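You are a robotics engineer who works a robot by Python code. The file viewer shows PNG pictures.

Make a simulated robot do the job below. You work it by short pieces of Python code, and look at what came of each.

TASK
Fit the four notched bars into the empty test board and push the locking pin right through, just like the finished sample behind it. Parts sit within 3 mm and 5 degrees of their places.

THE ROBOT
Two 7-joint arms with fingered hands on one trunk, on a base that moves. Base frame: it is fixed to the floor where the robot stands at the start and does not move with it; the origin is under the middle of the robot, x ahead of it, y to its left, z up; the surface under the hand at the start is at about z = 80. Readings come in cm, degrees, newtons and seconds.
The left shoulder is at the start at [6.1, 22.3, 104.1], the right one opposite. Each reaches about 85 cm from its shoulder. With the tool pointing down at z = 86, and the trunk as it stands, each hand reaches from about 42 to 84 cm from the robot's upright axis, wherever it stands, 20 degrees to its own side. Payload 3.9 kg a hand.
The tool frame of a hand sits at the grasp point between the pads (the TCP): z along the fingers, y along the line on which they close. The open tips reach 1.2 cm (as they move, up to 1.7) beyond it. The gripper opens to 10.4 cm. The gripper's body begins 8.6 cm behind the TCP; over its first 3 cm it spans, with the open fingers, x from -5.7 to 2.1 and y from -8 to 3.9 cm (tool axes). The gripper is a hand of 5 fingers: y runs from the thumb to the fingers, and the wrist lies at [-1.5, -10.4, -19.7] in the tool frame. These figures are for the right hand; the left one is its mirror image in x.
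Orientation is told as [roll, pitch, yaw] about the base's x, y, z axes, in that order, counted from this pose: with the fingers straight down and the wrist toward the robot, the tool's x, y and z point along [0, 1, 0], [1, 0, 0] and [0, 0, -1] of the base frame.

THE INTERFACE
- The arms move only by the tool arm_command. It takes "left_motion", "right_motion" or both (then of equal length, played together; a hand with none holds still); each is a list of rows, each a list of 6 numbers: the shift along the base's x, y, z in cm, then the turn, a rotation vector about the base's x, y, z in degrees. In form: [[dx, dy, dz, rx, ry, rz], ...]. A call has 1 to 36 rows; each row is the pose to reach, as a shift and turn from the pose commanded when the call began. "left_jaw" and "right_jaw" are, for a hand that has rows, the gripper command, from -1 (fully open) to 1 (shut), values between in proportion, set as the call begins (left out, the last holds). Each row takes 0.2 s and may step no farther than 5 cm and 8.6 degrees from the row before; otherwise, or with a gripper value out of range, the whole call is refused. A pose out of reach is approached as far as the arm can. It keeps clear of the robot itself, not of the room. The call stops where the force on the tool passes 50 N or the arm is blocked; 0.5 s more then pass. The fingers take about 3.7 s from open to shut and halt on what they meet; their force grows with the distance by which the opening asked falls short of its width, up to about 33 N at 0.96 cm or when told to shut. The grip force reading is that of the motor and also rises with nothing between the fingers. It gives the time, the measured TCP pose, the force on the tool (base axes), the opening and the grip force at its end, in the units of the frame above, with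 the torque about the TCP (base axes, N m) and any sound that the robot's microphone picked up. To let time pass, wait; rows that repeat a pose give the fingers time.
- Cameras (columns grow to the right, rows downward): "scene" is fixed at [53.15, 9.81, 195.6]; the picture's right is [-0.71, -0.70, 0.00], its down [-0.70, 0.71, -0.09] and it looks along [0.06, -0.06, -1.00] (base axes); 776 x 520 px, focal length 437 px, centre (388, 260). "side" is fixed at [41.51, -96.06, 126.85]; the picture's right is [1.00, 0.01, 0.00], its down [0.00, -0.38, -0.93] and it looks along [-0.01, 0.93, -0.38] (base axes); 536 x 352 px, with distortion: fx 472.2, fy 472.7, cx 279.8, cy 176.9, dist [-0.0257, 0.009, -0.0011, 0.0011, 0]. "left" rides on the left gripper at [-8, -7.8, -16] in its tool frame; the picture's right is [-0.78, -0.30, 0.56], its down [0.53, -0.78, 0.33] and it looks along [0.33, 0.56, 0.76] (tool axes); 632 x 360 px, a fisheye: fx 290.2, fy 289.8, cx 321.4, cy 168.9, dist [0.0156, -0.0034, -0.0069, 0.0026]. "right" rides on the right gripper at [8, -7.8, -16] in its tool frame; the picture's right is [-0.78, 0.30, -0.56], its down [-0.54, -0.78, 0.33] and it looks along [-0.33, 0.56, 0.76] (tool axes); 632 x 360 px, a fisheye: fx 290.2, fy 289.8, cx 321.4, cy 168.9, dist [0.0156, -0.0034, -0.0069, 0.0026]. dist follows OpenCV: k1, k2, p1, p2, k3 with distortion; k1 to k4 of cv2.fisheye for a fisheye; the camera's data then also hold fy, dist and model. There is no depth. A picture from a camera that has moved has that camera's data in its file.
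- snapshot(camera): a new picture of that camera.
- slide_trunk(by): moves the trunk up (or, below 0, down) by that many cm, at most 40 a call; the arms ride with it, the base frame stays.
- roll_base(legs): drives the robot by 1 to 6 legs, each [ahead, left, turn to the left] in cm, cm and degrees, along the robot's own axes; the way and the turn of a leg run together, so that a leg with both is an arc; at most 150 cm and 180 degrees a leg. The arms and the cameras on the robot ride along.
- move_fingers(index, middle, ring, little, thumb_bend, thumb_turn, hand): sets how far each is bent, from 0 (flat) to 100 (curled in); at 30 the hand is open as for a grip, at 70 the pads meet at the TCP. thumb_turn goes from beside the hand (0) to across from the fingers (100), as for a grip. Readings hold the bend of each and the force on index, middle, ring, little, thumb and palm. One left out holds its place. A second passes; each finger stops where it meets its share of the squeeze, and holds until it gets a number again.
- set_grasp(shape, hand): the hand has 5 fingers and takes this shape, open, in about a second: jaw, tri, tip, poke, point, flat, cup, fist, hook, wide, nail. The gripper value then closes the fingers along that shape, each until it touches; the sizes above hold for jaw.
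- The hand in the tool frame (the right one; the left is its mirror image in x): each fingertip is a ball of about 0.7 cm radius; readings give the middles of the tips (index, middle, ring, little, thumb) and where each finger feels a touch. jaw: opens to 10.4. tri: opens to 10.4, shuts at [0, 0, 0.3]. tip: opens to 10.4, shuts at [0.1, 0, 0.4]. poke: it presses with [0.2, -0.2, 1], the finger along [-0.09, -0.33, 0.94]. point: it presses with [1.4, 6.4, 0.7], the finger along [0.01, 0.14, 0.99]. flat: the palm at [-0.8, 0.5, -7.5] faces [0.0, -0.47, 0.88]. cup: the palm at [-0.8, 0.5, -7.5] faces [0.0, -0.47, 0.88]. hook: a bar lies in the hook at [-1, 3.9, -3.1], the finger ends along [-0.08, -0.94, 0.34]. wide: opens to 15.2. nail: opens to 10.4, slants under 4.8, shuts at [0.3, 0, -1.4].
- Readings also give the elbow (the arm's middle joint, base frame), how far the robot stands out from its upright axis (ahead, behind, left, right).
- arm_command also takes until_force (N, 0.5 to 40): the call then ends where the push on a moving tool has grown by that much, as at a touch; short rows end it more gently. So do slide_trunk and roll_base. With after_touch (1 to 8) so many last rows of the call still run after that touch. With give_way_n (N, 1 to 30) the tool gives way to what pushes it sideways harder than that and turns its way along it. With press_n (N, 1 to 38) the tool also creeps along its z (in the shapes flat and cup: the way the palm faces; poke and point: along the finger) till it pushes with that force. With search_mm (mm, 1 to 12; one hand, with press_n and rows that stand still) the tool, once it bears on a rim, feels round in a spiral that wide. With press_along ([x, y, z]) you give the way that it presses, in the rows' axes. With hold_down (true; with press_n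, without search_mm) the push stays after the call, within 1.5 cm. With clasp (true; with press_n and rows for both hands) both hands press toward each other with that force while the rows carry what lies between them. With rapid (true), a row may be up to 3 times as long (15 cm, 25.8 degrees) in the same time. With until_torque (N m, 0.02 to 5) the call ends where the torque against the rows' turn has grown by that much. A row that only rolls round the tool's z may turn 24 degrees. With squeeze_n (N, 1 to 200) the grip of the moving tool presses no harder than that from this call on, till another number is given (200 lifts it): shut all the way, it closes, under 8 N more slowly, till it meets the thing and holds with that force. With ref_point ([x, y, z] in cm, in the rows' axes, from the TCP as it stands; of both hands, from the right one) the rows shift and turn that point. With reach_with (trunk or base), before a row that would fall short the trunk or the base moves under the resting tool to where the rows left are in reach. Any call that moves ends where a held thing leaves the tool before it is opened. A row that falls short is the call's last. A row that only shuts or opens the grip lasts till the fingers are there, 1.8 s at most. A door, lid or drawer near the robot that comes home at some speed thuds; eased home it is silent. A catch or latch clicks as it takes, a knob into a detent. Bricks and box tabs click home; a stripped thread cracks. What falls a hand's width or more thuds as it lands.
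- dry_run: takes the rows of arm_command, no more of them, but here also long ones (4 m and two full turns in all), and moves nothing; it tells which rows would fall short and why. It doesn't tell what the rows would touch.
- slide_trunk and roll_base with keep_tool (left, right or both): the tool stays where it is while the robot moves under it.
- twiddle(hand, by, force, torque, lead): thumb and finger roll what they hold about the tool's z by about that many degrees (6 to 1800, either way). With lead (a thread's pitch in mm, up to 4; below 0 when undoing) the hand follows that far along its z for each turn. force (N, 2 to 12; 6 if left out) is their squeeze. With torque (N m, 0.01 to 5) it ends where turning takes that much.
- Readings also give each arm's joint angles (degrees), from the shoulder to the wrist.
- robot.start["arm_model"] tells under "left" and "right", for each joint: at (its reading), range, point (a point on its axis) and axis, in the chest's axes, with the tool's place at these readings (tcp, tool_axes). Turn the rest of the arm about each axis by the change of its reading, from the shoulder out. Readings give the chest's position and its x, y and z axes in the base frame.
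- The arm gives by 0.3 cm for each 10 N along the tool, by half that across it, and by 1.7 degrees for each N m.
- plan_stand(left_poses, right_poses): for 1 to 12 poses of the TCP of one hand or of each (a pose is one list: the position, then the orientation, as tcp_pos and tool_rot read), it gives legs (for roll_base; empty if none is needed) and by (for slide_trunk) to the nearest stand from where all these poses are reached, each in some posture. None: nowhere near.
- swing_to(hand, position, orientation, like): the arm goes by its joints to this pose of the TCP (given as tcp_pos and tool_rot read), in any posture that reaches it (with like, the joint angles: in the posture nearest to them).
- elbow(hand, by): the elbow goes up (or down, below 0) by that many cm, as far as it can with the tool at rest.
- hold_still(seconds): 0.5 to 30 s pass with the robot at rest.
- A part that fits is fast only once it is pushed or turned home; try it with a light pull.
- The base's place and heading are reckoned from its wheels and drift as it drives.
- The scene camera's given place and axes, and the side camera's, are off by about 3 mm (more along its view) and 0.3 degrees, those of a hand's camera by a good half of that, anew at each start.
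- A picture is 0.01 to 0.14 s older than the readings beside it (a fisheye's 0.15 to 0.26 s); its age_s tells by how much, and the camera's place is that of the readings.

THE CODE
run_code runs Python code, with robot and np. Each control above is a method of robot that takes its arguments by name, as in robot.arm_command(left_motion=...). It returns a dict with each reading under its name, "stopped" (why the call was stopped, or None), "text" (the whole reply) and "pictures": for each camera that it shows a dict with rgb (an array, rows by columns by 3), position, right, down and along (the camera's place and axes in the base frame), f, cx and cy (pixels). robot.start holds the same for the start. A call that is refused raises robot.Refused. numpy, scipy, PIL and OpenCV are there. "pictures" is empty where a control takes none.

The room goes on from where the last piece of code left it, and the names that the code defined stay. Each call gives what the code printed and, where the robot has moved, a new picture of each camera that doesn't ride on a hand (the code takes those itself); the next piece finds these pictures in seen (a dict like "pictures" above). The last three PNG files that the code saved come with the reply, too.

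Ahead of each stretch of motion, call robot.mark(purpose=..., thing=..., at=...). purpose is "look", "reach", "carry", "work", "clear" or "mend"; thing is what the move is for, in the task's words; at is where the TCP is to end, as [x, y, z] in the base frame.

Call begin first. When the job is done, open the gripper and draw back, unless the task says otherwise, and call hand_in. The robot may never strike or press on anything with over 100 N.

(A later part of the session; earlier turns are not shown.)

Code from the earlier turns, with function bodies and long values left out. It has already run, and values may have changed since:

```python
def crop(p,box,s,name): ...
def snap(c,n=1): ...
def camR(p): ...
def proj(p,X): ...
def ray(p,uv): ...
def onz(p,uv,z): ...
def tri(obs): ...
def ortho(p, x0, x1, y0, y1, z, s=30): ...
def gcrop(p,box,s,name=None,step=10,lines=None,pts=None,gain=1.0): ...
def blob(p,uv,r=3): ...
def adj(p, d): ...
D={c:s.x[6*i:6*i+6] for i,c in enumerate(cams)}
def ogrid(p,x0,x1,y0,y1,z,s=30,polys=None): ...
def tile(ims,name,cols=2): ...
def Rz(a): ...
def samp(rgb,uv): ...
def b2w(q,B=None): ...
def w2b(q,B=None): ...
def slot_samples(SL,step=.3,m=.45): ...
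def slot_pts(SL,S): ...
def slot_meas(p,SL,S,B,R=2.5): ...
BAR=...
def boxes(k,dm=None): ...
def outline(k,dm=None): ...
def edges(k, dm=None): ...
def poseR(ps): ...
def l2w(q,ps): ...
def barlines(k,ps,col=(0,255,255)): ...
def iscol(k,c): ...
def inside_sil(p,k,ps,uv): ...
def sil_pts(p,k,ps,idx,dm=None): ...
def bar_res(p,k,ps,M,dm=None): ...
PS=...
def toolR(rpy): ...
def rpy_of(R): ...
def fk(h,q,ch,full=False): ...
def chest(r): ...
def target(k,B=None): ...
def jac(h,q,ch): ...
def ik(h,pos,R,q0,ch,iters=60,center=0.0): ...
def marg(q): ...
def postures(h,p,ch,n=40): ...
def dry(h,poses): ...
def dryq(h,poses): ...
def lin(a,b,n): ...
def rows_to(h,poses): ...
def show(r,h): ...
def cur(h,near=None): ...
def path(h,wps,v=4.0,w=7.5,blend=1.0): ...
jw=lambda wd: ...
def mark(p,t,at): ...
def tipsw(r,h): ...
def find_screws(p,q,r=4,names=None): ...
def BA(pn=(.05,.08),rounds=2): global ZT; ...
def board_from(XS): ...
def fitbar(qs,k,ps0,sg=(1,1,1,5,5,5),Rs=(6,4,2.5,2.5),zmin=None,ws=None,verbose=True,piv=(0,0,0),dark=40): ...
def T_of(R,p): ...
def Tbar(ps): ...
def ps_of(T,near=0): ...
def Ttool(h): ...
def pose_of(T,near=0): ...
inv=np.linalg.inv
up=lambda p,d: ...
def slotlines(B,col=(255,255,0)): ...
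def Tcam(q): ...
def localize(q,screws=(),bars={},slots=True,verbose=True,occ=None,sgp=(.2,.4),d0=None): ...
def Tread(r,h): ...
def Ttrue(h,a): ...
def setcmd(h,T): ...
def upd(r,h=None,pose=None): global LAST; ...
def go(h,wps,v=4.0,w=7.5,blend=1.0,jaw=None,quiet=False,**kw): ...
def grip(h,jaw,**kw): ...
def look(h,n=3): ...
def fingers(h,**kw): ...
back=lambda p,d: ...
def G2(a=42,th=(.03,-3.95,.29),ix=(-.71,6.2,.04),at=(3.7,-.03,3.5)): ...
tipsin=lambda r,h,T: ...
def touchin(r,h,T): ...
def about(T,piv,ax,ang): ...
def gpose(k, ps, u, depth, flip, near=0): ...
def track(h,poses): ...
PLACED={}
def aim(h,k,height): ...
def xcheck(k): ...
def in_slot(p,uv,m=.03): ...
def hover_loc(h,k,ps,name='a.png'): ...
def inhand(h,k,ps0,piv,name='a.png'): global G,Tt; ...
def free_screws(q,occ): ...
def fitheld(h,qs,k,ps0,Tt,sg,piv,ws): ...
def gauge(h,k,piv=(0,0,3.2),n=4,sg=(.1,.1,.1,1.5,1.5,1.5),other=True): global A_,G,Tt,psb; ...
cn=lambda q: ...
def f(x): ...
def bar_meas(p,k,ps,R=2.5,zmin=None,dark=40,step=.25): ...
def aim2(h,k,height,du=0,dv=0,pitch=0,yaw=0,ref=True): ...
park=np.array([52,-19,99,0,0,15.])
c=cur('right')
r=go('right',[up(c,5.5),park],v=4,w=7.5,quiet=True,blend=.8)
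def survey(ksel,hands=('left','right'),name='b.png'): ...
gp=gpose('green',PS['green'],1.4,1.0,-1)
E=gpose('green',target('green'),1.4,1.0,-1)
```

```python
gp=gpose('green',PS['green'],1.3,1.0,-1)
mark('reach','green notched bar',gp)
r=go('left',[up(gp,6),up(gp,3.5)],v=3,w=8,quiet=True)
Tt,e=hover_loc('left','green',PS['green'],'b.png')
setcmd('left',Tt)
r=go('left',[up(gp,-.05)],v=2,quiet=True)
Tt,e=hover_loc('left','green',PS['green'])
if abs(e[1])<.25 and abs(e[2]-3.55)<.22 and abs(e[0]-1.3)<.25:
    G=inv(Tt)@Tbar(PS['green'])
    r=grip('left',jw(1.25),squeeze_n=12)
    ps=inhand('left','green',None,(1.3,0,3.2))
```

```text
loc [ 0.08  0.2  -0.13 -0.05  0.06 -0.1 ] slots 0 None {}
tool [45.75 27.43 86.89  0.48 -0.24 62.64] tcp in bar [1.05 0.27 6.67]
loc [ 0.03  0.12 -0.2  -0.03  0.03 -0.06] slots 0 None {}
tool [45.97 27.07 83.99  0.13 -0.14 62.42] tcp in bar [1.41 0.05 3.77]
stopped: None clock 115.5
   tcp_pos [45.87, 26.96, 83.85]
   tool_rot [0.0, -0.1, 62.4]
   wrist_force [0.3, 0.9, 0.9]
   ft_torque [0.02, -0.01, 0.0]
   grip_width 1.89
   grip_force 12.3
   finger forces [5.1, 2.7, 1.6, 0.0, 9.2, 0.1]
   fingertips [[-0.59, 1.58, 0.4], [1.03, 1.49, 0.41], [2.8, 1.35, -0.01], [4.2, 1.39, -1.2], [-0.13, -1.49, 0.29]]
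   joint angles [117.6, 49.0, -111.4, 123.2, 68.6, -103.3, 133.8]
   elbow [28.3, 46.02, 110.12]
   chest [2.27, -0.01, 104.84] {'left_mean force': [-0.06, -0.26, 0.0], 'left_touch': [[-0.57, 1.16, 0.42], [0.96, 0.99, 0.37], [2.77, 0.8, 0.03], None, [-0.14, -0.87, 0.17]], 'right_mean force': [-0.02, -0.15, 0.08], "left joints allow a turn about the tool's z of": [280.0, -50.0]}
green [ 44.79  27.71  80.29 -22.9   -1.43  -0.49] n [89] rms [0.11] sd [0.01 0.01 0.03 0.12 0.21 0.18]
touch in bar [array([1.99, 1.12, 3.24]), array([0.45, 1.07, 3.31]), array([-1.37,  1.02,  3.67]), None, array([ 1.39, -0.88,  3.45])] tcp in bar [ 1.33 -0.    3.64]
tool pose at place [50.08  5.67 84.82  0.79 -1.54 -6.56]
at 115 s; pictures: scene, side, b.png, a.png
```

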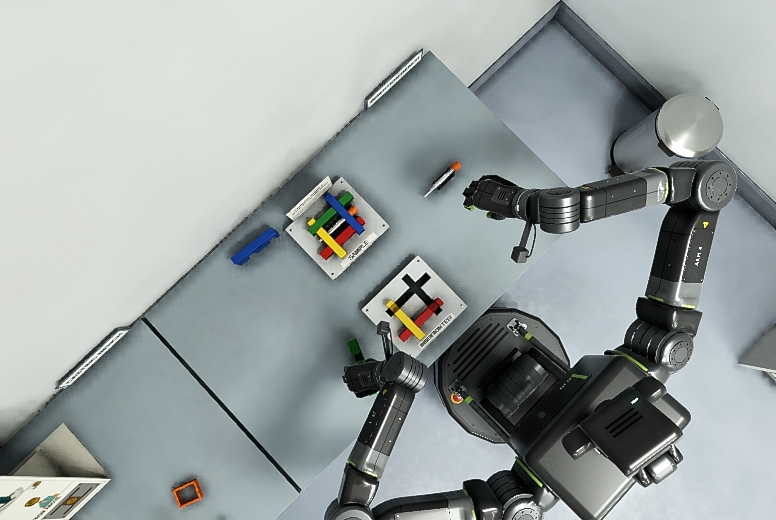

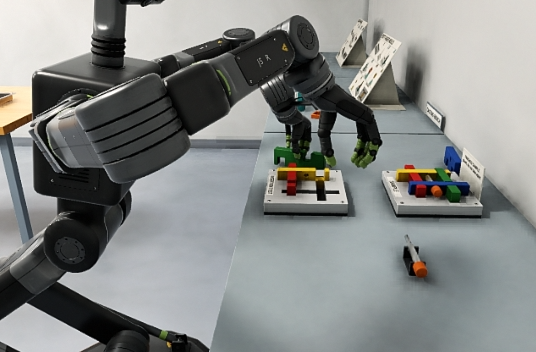

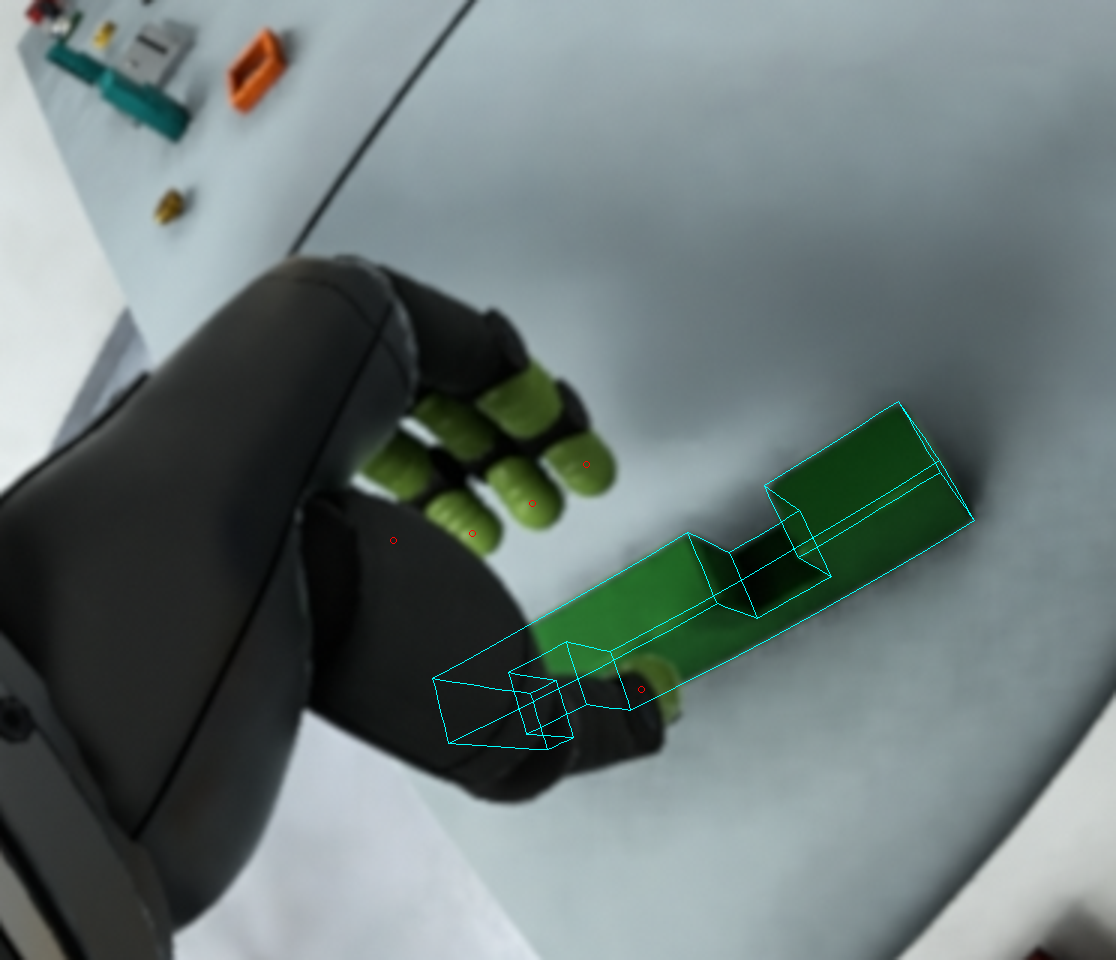

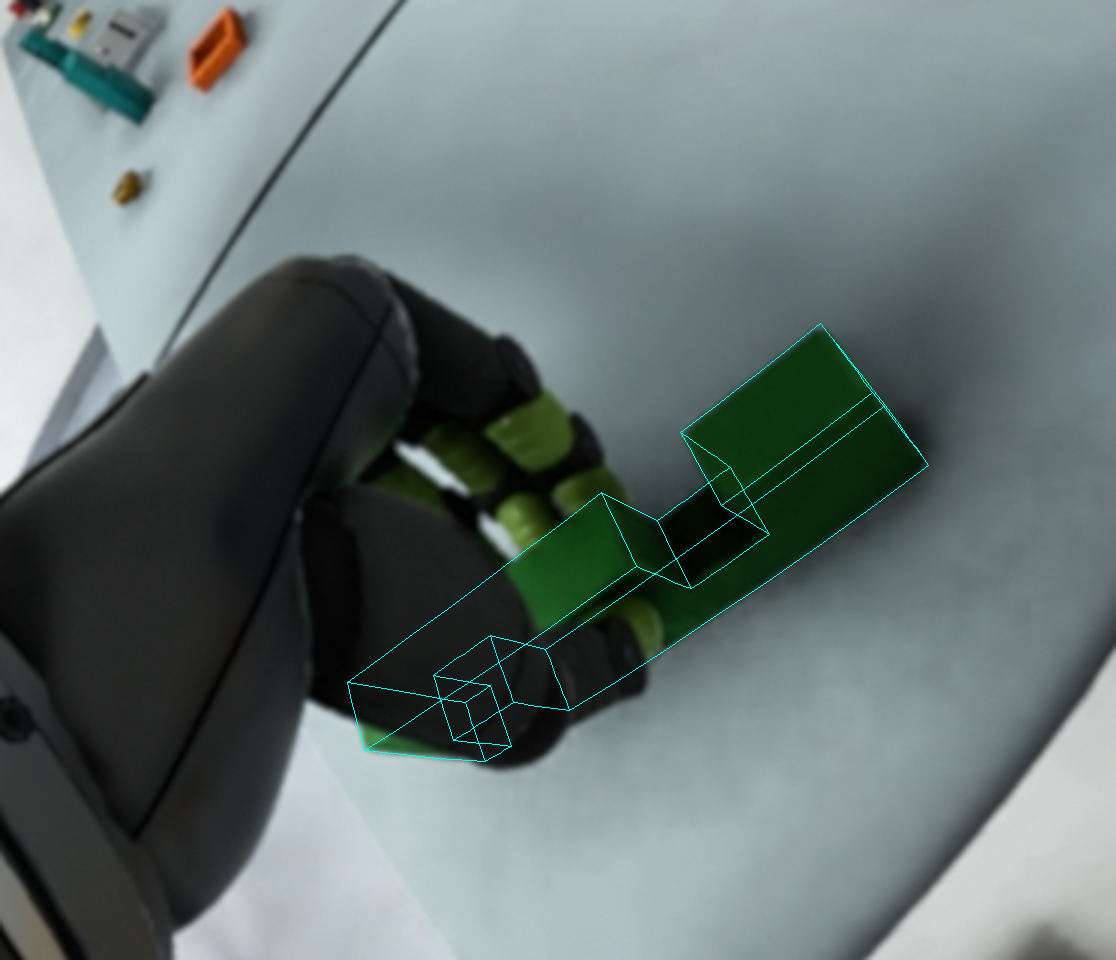

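```python
E=pose_of(Tbar(target('green'))@inv(G)); mark('carry','green notched bar',E)
c=cur('left'); A=up(c,6.8); A[5]-=4
B=up(E,5.8); B[1]+=3; B[5]+=8
r=go('left',[A,B,up(E,5.1)],v=2.3,w=7,blend=1.2)
gauge('left','green',piv=(1.3,0,3.2),sg=(.07,.07,.05,2,1,1.5))
```

```text
aim [50.08  5.67 89.92  0.79 -1.54 -6.56] 15 rows
stopped: None clock 118.8
   tcp_pos [49.95, 5.58, 90.04]
   tool_rot [1.0, -1.3, -6.5]
   wrist_force [0.3, 0.6, -0.4]
   ft_torque [0.0, -0.01, 0.02]
   grip_width 1.91
   grip_force 12.4
   finger forces [5.5, 1.9, 1.9, 0.0, 9.4, 0.0]
   fingertips [[-0.56, 1.6, 0.37], [1.1, 1.46, 0.3], [2.81, 1.28, 0.05], [4.2, 1.39, -1.2], [-0.04, -1.49, 0.23]]
   joint angles [121.1, 31.0, -102.5, 117.2, 66.1, -75.1, 84.7]
   elbow [33.38, 37.51, 114.22]
   chest [2.53, -0.12, 104.81] {'left_touch': [[-0.61, 1.04, 0.33], [1.03, 0.95, 0.22], [2.73, 0.77, -0.03], None, [0.03, -1.0, 0.19]], "left joints allow a turn about the tool's z of": [220.0, -130.0]}
loc [-0.23 -0.    0.02  0.09 -0.17 -0.07] slots 58 0.18 {'NR': array([1.06, 0.2 ])}
loc [-0.14 -0.07  0.1   0.02 -0.35 -0.01] slots 60 0.14 {'FR': array([0.65, 0.38]), 'NR': array([0.27, 1.12])}
as before in hand ends off slot (u,v,height): [array([0.03, 0.15, 3.37]), array([0.03, 0.17, 3.31])] angles [0.05 0.11 0.22]
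green [ 50.22   7.05  86.54 -91.45   0.46   0.99] n [94, 72, 107, 80] med [0.14 0.28 0.4  0.21] sd [0.01 0.01 0.02 0.08 0.15 0.18]
new fit ends off slot (u,v,height): [array([-0.06,  0.06,  3.46]), array([-0.06,  0.15,  3.21])] angles [0.36 0.46 0.99]
tool [50.24  5.62 90.16  1.02 -1.63 -6.52] cmd [50.08  5.67 89.92  0.79 -1.54 -6.56]
at 119 s; pictures: scene, side, a.png
```

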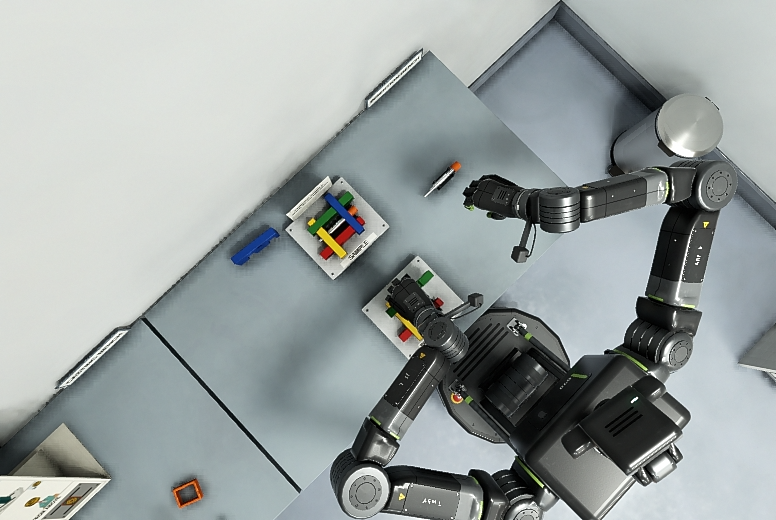

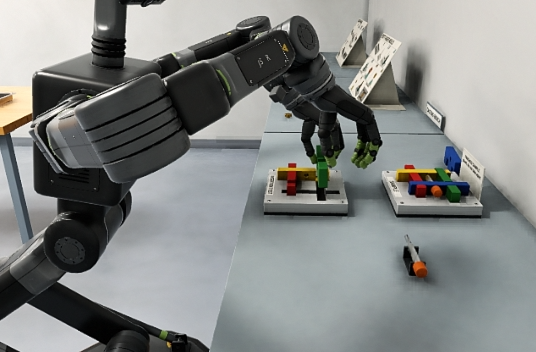

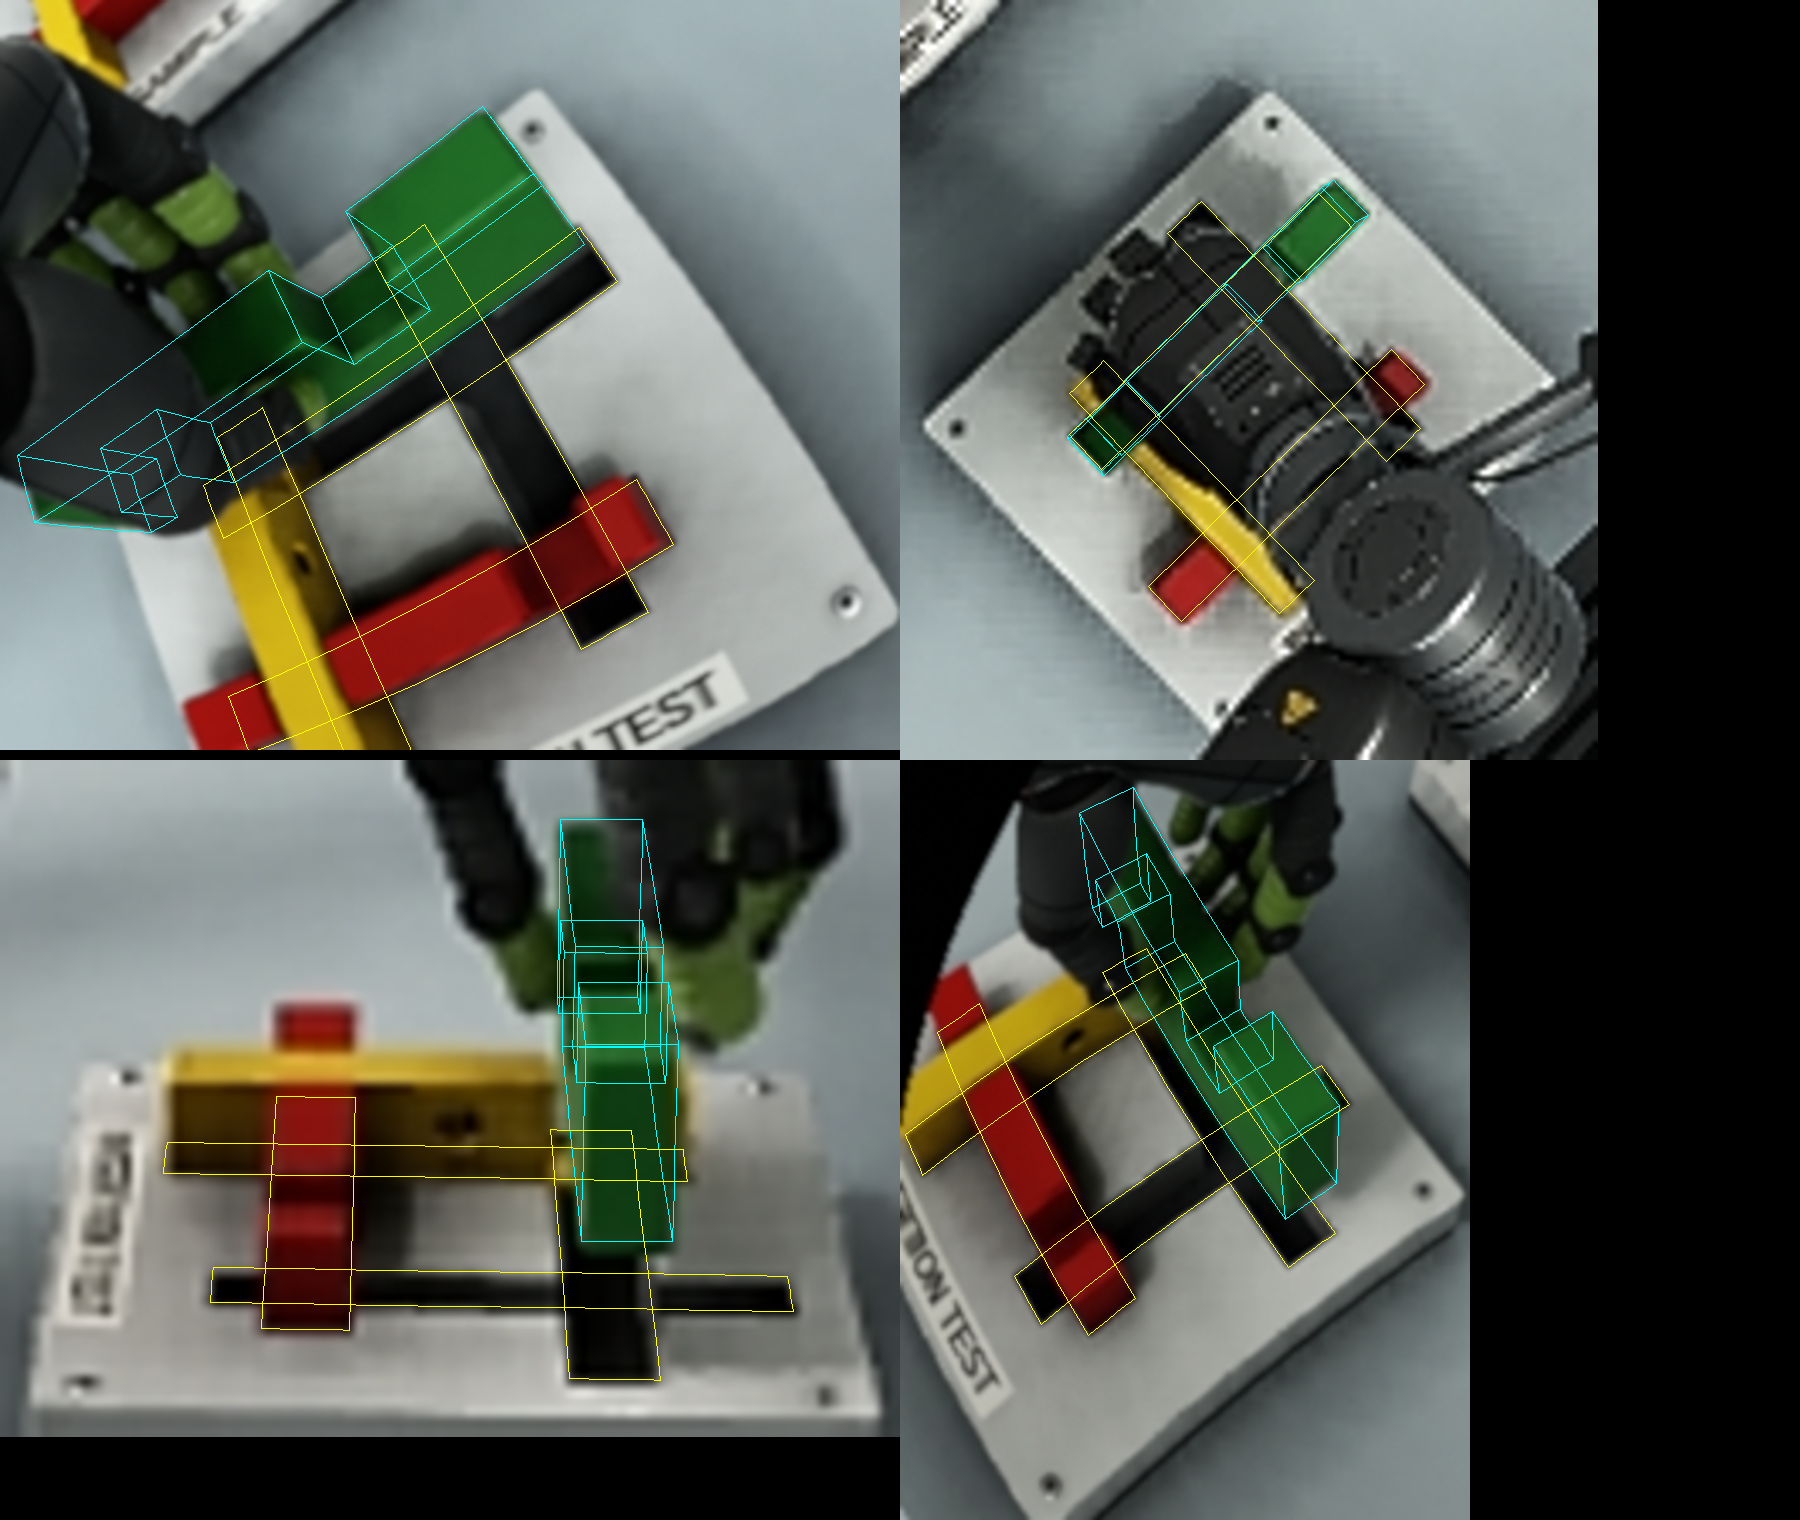

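```python
p1=aim2('left','green',.4,du=.04,pitch=-1.0)
r=go('left',[up(p1,1.8),p1],v=.8,w=3,blend=.6,until_force=4)
gauge('left','green',piv=(1.3,0,3.2),sg=(.05,.05,.04,2,1,1.5))
```

```text
aim [50.16  5.65 87.25 -1.   -1.35 -6.82] 6 rows
stopped: None clock 120.8
   tcp_pos [49.98, 5.46, 87.09]
   tool_rot [-1.2, -1.2, -6.9]
   wrist_force [0.3, 0.6, -0.9]
   ft_torque [0.0, 0.01, 0.02]
   grip_width 1.91
   grip_force 12.3
   finger forces [5.5, 2.0, 1.9, 0.0, 9.5, 0.0]
   fingertips [[-0.56, 1.6, 0.37], [1.1, 1.46, 0.3], [2.81, 1.28, 0.05], [4.2, 1.39, -1.2], [-0.04, -1.49, 0.23]]
   joint angles [117.0, 32.3, -103.7, 118.2, 61.4, -72.4, 86.7]
   elbow [33.92, 38.35, 111.99]
   chest [2.53, -0.13, 104.81] {'left_touch': [[-0.6, 1.17, 0.33], [1.05, 1.04, 0.28], [2.69, 0.78, 0.01], None, [0.04, -1.05, 0.22]], "left joints allow a turn about the tool's z of": [220.0, -110.0]}
loc [-0.12  0.01 -0.02  0.14  0.27  0.01] slots 35 0.33 {'FR': array([ 0.31, -0.31]), 'NR': array([ 1.13, -0.19])}
loc [-0.19 -0.06  0.04  0.14 -0.27 -0.07] slots 38 0.23 {'FR': array([0.53, 0.54]), 'NR': array([0.22, 0.74])}
as before in hand ends off slot (u,v,height): [array([0.18, 0.09, 0.06]), array([0.17, 0.06, 0.39])] angles [-0.12 -0.07 -1.3 ]
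green [ 50.21   6.84  83.37 -91.96  -0.24  -0.82] n [94, 95, 133, 83] med [0.08 0.22 0.26 0.16] sd [0.01 0.01 0.02 0.08 0.15 0.19]
new fit ends off slot (u,v,height): [array([0.15, 0.1 , 0.11]), array([0.15, 0.06, 0.32])] angles [-0.16 -0.24 -0.82]
tool [50.24  5.53 87.05 -1.31 -1.3  -6.93] cmd [50.16  5.65 87.25 -1.   -1.35 -6.82]
at 121 s; pictures: scene, side, a.png
```

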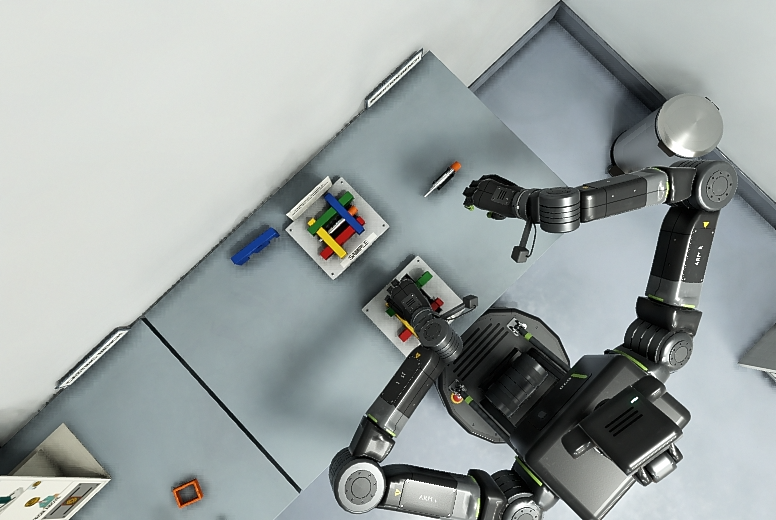

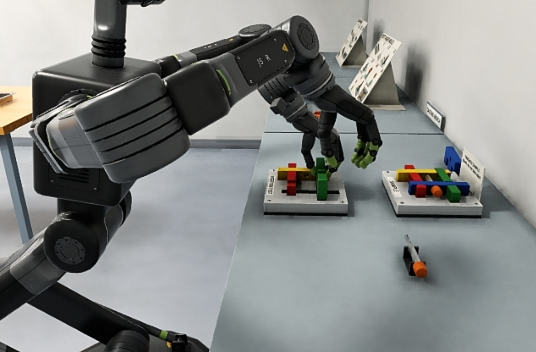

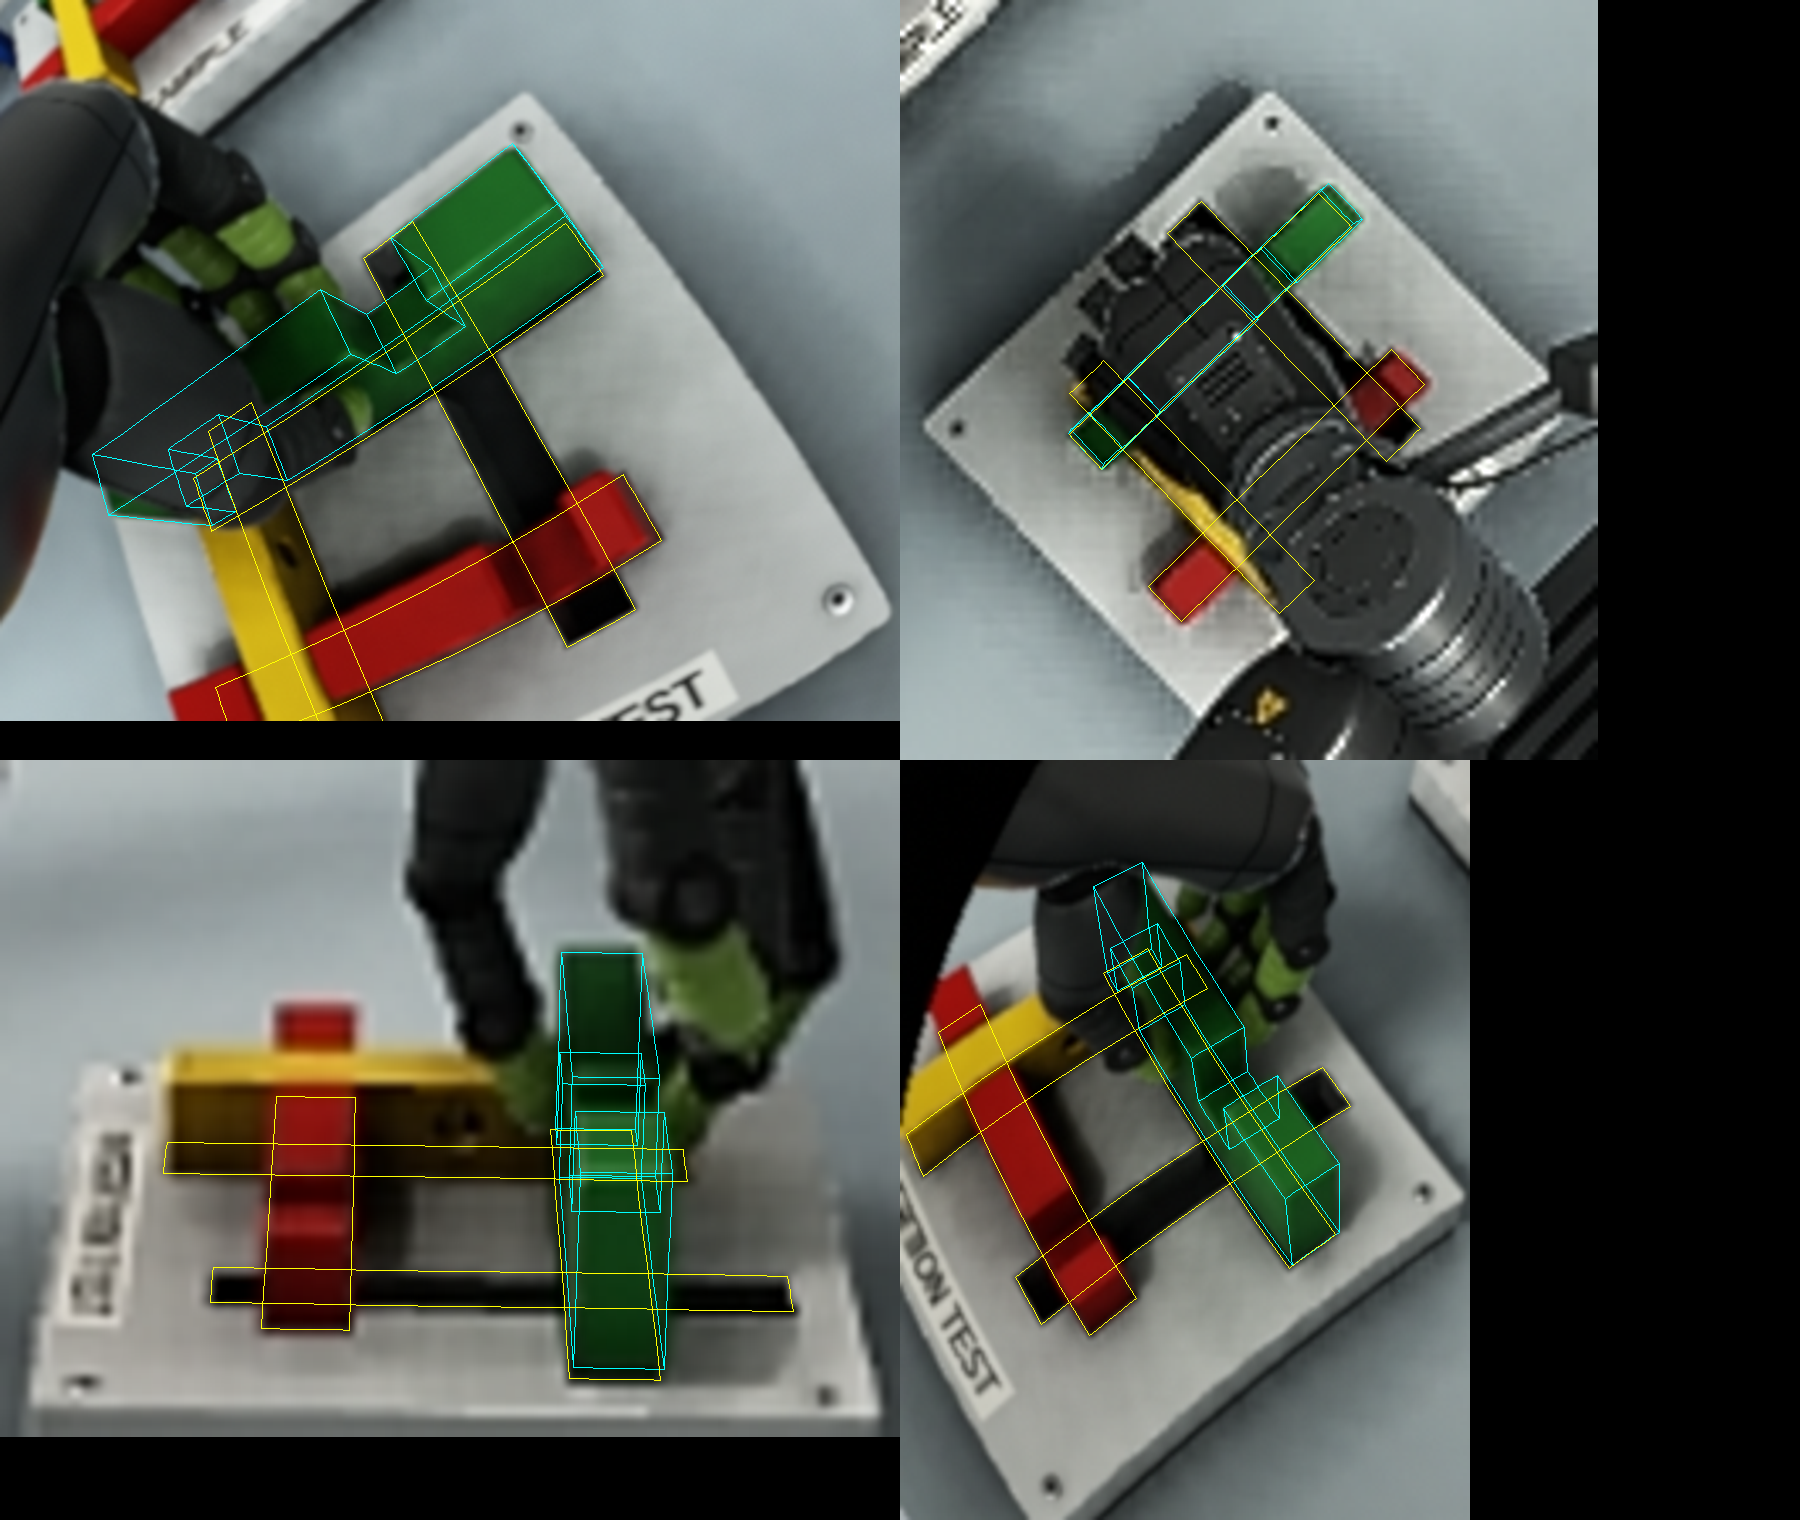

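```python
w=[aim2('left','green',-.08,du=.05,pitch=-1.0),aim2('left','green',-.2,du=-.25,pitch=-.8),aim2('left','green',-.75,du=-.25,pitch=-.2)]
r=go('left',w,v=.25,w=1,blend=0,until_force=7)
gauge('left','green',piv=(1.3,0,3.2),sg=(.05,.05,.04,2,1,2.5))
```

```text
aim [50.15  5.89 86.09 -0.67 -1.49 -6.79] 7 rows
stopped: stopped in row 7 (left hand): the force on the tool changed by as much as was asked; the commanded pose now lies on the row's line, as far along as the tool got clock 123.0
   tcp_pos [49.91, 5.64, 86.54]
   tool_rot [-0.8, -1.6, -7.0]
   wrist_force [0.3, -2.9, 1.9]
   ft_torque [-0.04, 0.01, 0.05]
   grip_width 1.92
   grip_force 12.5
   finger forces [6.2, 2.0, 1.7, 0.0, 9.7, 0.0]
   fingertips [[-0.56, 1.6, 0.37], [1.1, 1.46, 0.3], [2.72, 1.38, 0.06], [4.2, 1.39, -1.2], [-0.02, -1.43, 0.15]]
   joint angles [116.3, 32.5, -104.0, 118.8, 59.9, -72.4, 87.2]
   elbow [34.06, 38.21, 111.43]
   chest [2.49, -0.17, 104.81] {'left_touch': [[-0.65, 1.06, 0.28], [1.1, 1.04, 0.26], [2.71, 0.78, 0.11], None, [-0.03, -0.91, 0.29]], "left joints allow a turn about the tool's z of": [220.0, -110.0], 'stopped in row 7 (left hand)': "the force on the tool changed by as much as was asked; the commanded pose now lies on the row's line, as far along as the tool got"}
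loc [-0.14  0.1   0.1   0.04  0.12 -0.14] slots 36 0.41 {'FR': array([ 0.47, -0.5 ]), 'NR': array([ 1.02, -0.12])}
loc [-0.14 -0.03  0.05  0.2  -0.28 -0.1 ] slots 40 0.17 {'FR': array([0.69, 0.47]), 'NR': array([0.16, 0.71])}
as before in hand ends off slot (u,v,height): [array([-0.04,  0.02, -0.39]), array([-0.04, -0.04, -0.24])] angles [-0.24  0.09 -0.57]
green [ 50.18   7.13  82.94 -91.75   0.51   1.85] n [64, 63, 69, 37] med [0.11 0.23 0.34 0.23] sd [0.02 0.01 0.02 0.09 0.35 0.19]
new fit ends off slot (u,v,height): [array([-0.13,  0.04, -0.05]), array([-0.14,  0.06, -0.52])] angles [0.06 0.51 1.85]
tool [50.13  5.71 86.52 -1.03 -1.61 -7.01] cmd [49.91  5.64 86.54 -0.8  -1.6  -7.  ]
at 123 s; pictures: scene, side, a.png
```

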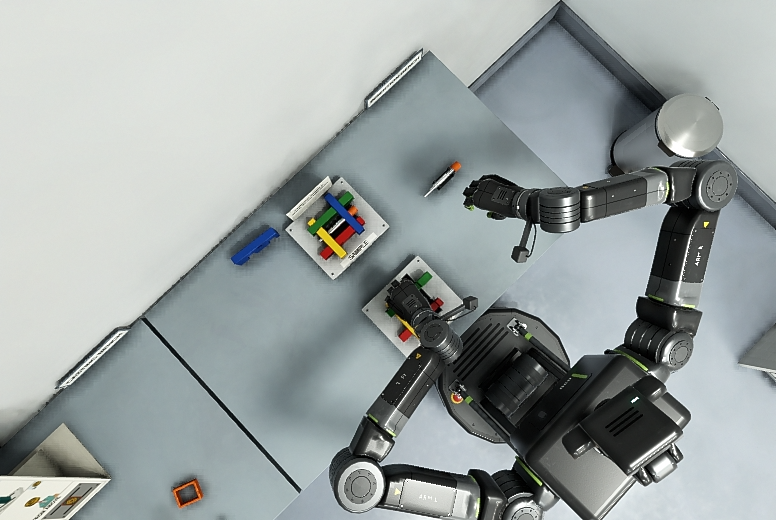

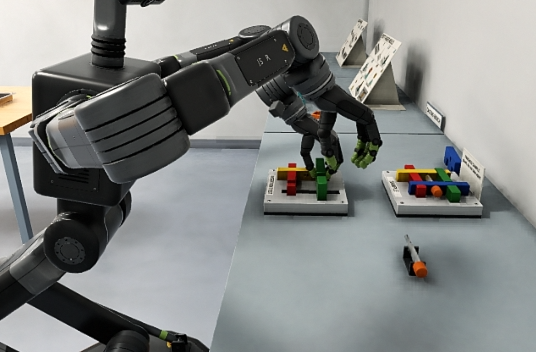

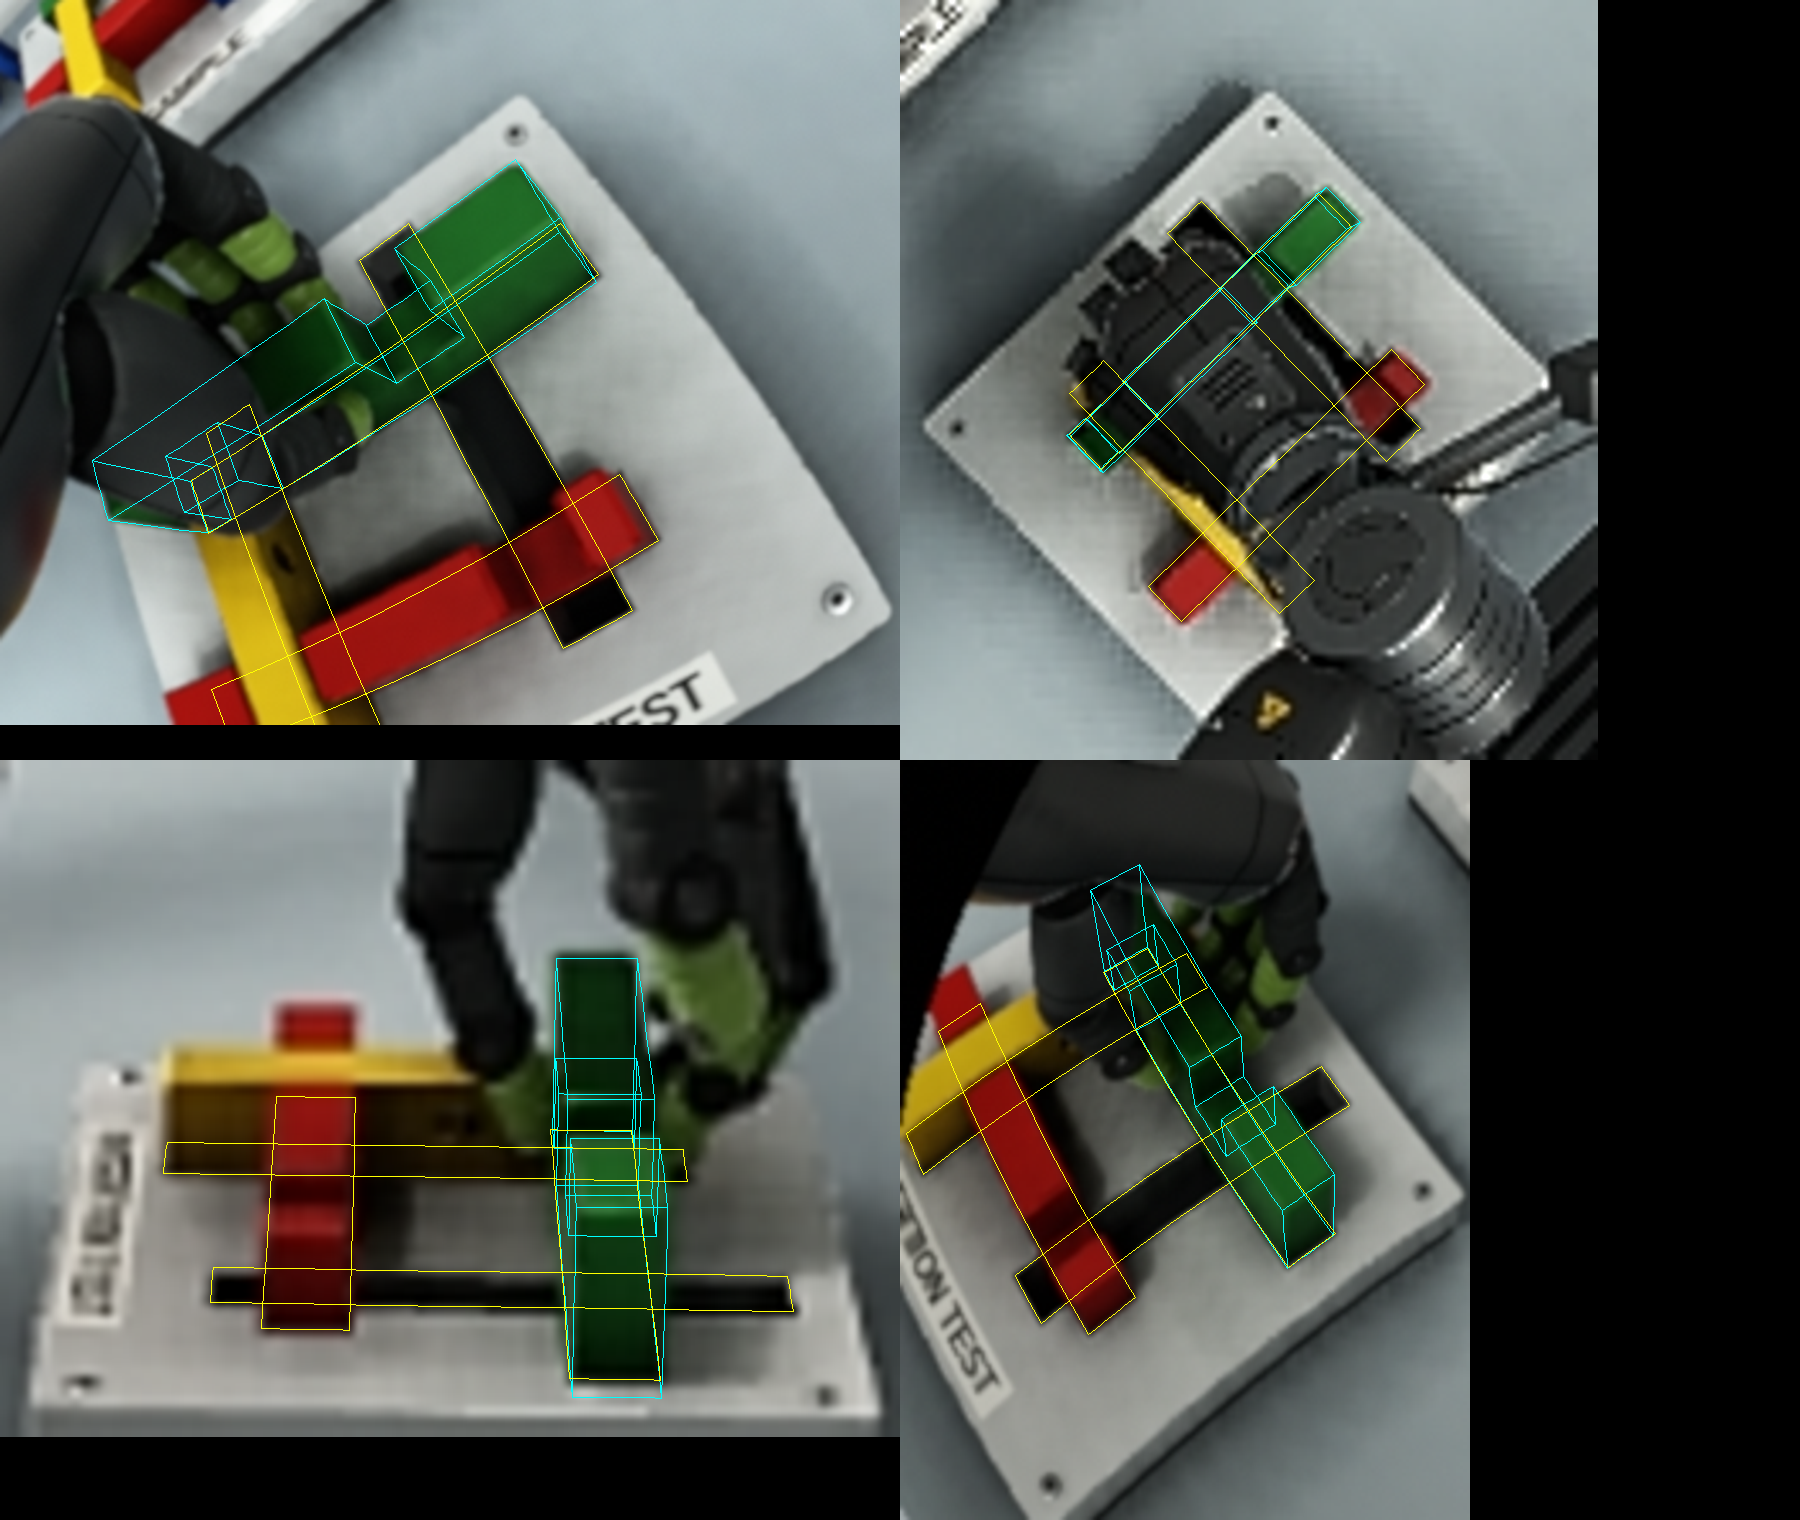

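```python
setcmd('left',Tt); c=cur('left')
r=go('left',[c+[-.02,-.45,0,-.5,0,.3],c+[-.02,-.5,-.4,-1.2,0,.3]],v=.25,w=1,blend=0,until_force=9)
gauge('left','green',piv=(1.3,0,3.2),sg=(.05,.05,.04,2,1,2.5))
```

```text
aim [50.11  5.21 86.12 -2.23 -1.61 -6.71] 6 rows
stopped: None clock 124.4
   tcp_pos [49.8, 5.38, 86.25]
   tool_rot [-1.7, -1.4, -6.4]
   wrist_force [1.6, -1.1, 2.1]
   ft_torque [0.09, 0.0, -0.03]
   grip_width 1.93
   grip_force 12.1
   finger forces [6.1, 2.3, 2.9, 0.1, 9.4, 0.0]
   fingertips [[-0.57, 1.63, 0.28], [1.06, 1.54, 0.4], [2.72, 1.38, 0.06], [4.2, 1.39, -1.2], [-0.02, -1.43, 0.15]]
   joint angles [115.7, 32.4, -103.8, 118.8, 59.6, -72.3, 88.2]
   elbow [33.96, 38.22, 110.97]
   chest [2.52, -0.14, 104.82] {'left_touch': [[-0.62, 1.26, 0.28], [1.02, 1.0, 0.32], [2.71, 0.94, 0.05], None, [-0.02, -0.86, 0.17]], "left joints allow a turn about the tool's z of": [220.0, -110.0]}
loc [-0.15  0.04  0.02  0.05  0.16 -0.1 ] slots 37 0.34 {'FR': array([ 0.61, -0.63]), 'NR': array([ 0.87, -0.14])}
loc [-0.16 -0.04  0.03  0.23 -0.27 -0.1 ] slots 41 0.17 {'FR': array([0.54, 0.68]), 'NR': array([0.13, 0.6 ])}
as before in hand ends off slot (u,v,height): [array([ 0.12, -0.1 , -0.39]), array([ 0.12,  0.05, -0.68])] angles [0.61 0.21 1.11]
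green [ 50.18   7.11  82.77 -92.09   0.98   4.62] n [62, 65, 76, 35] med [0.17 0.23 0.34 0.3 ] sd [0.02 0.01 0.02 0.1  0.39 0.23]
new fit ends off slot (u,v,height): [array([-0.1 ,  0.08,  0.07]), array([-0.15,  0.01, -1.09])] angles [-0.29  0.98  4.62]
tool [50.07  5.49 86.27 -1.79 -1.37 -6.43] cmd [50.11  5.21 86.12 -2.23 -1.61 -6.71]
at 124 s; pictures: scene, side, a.png
```

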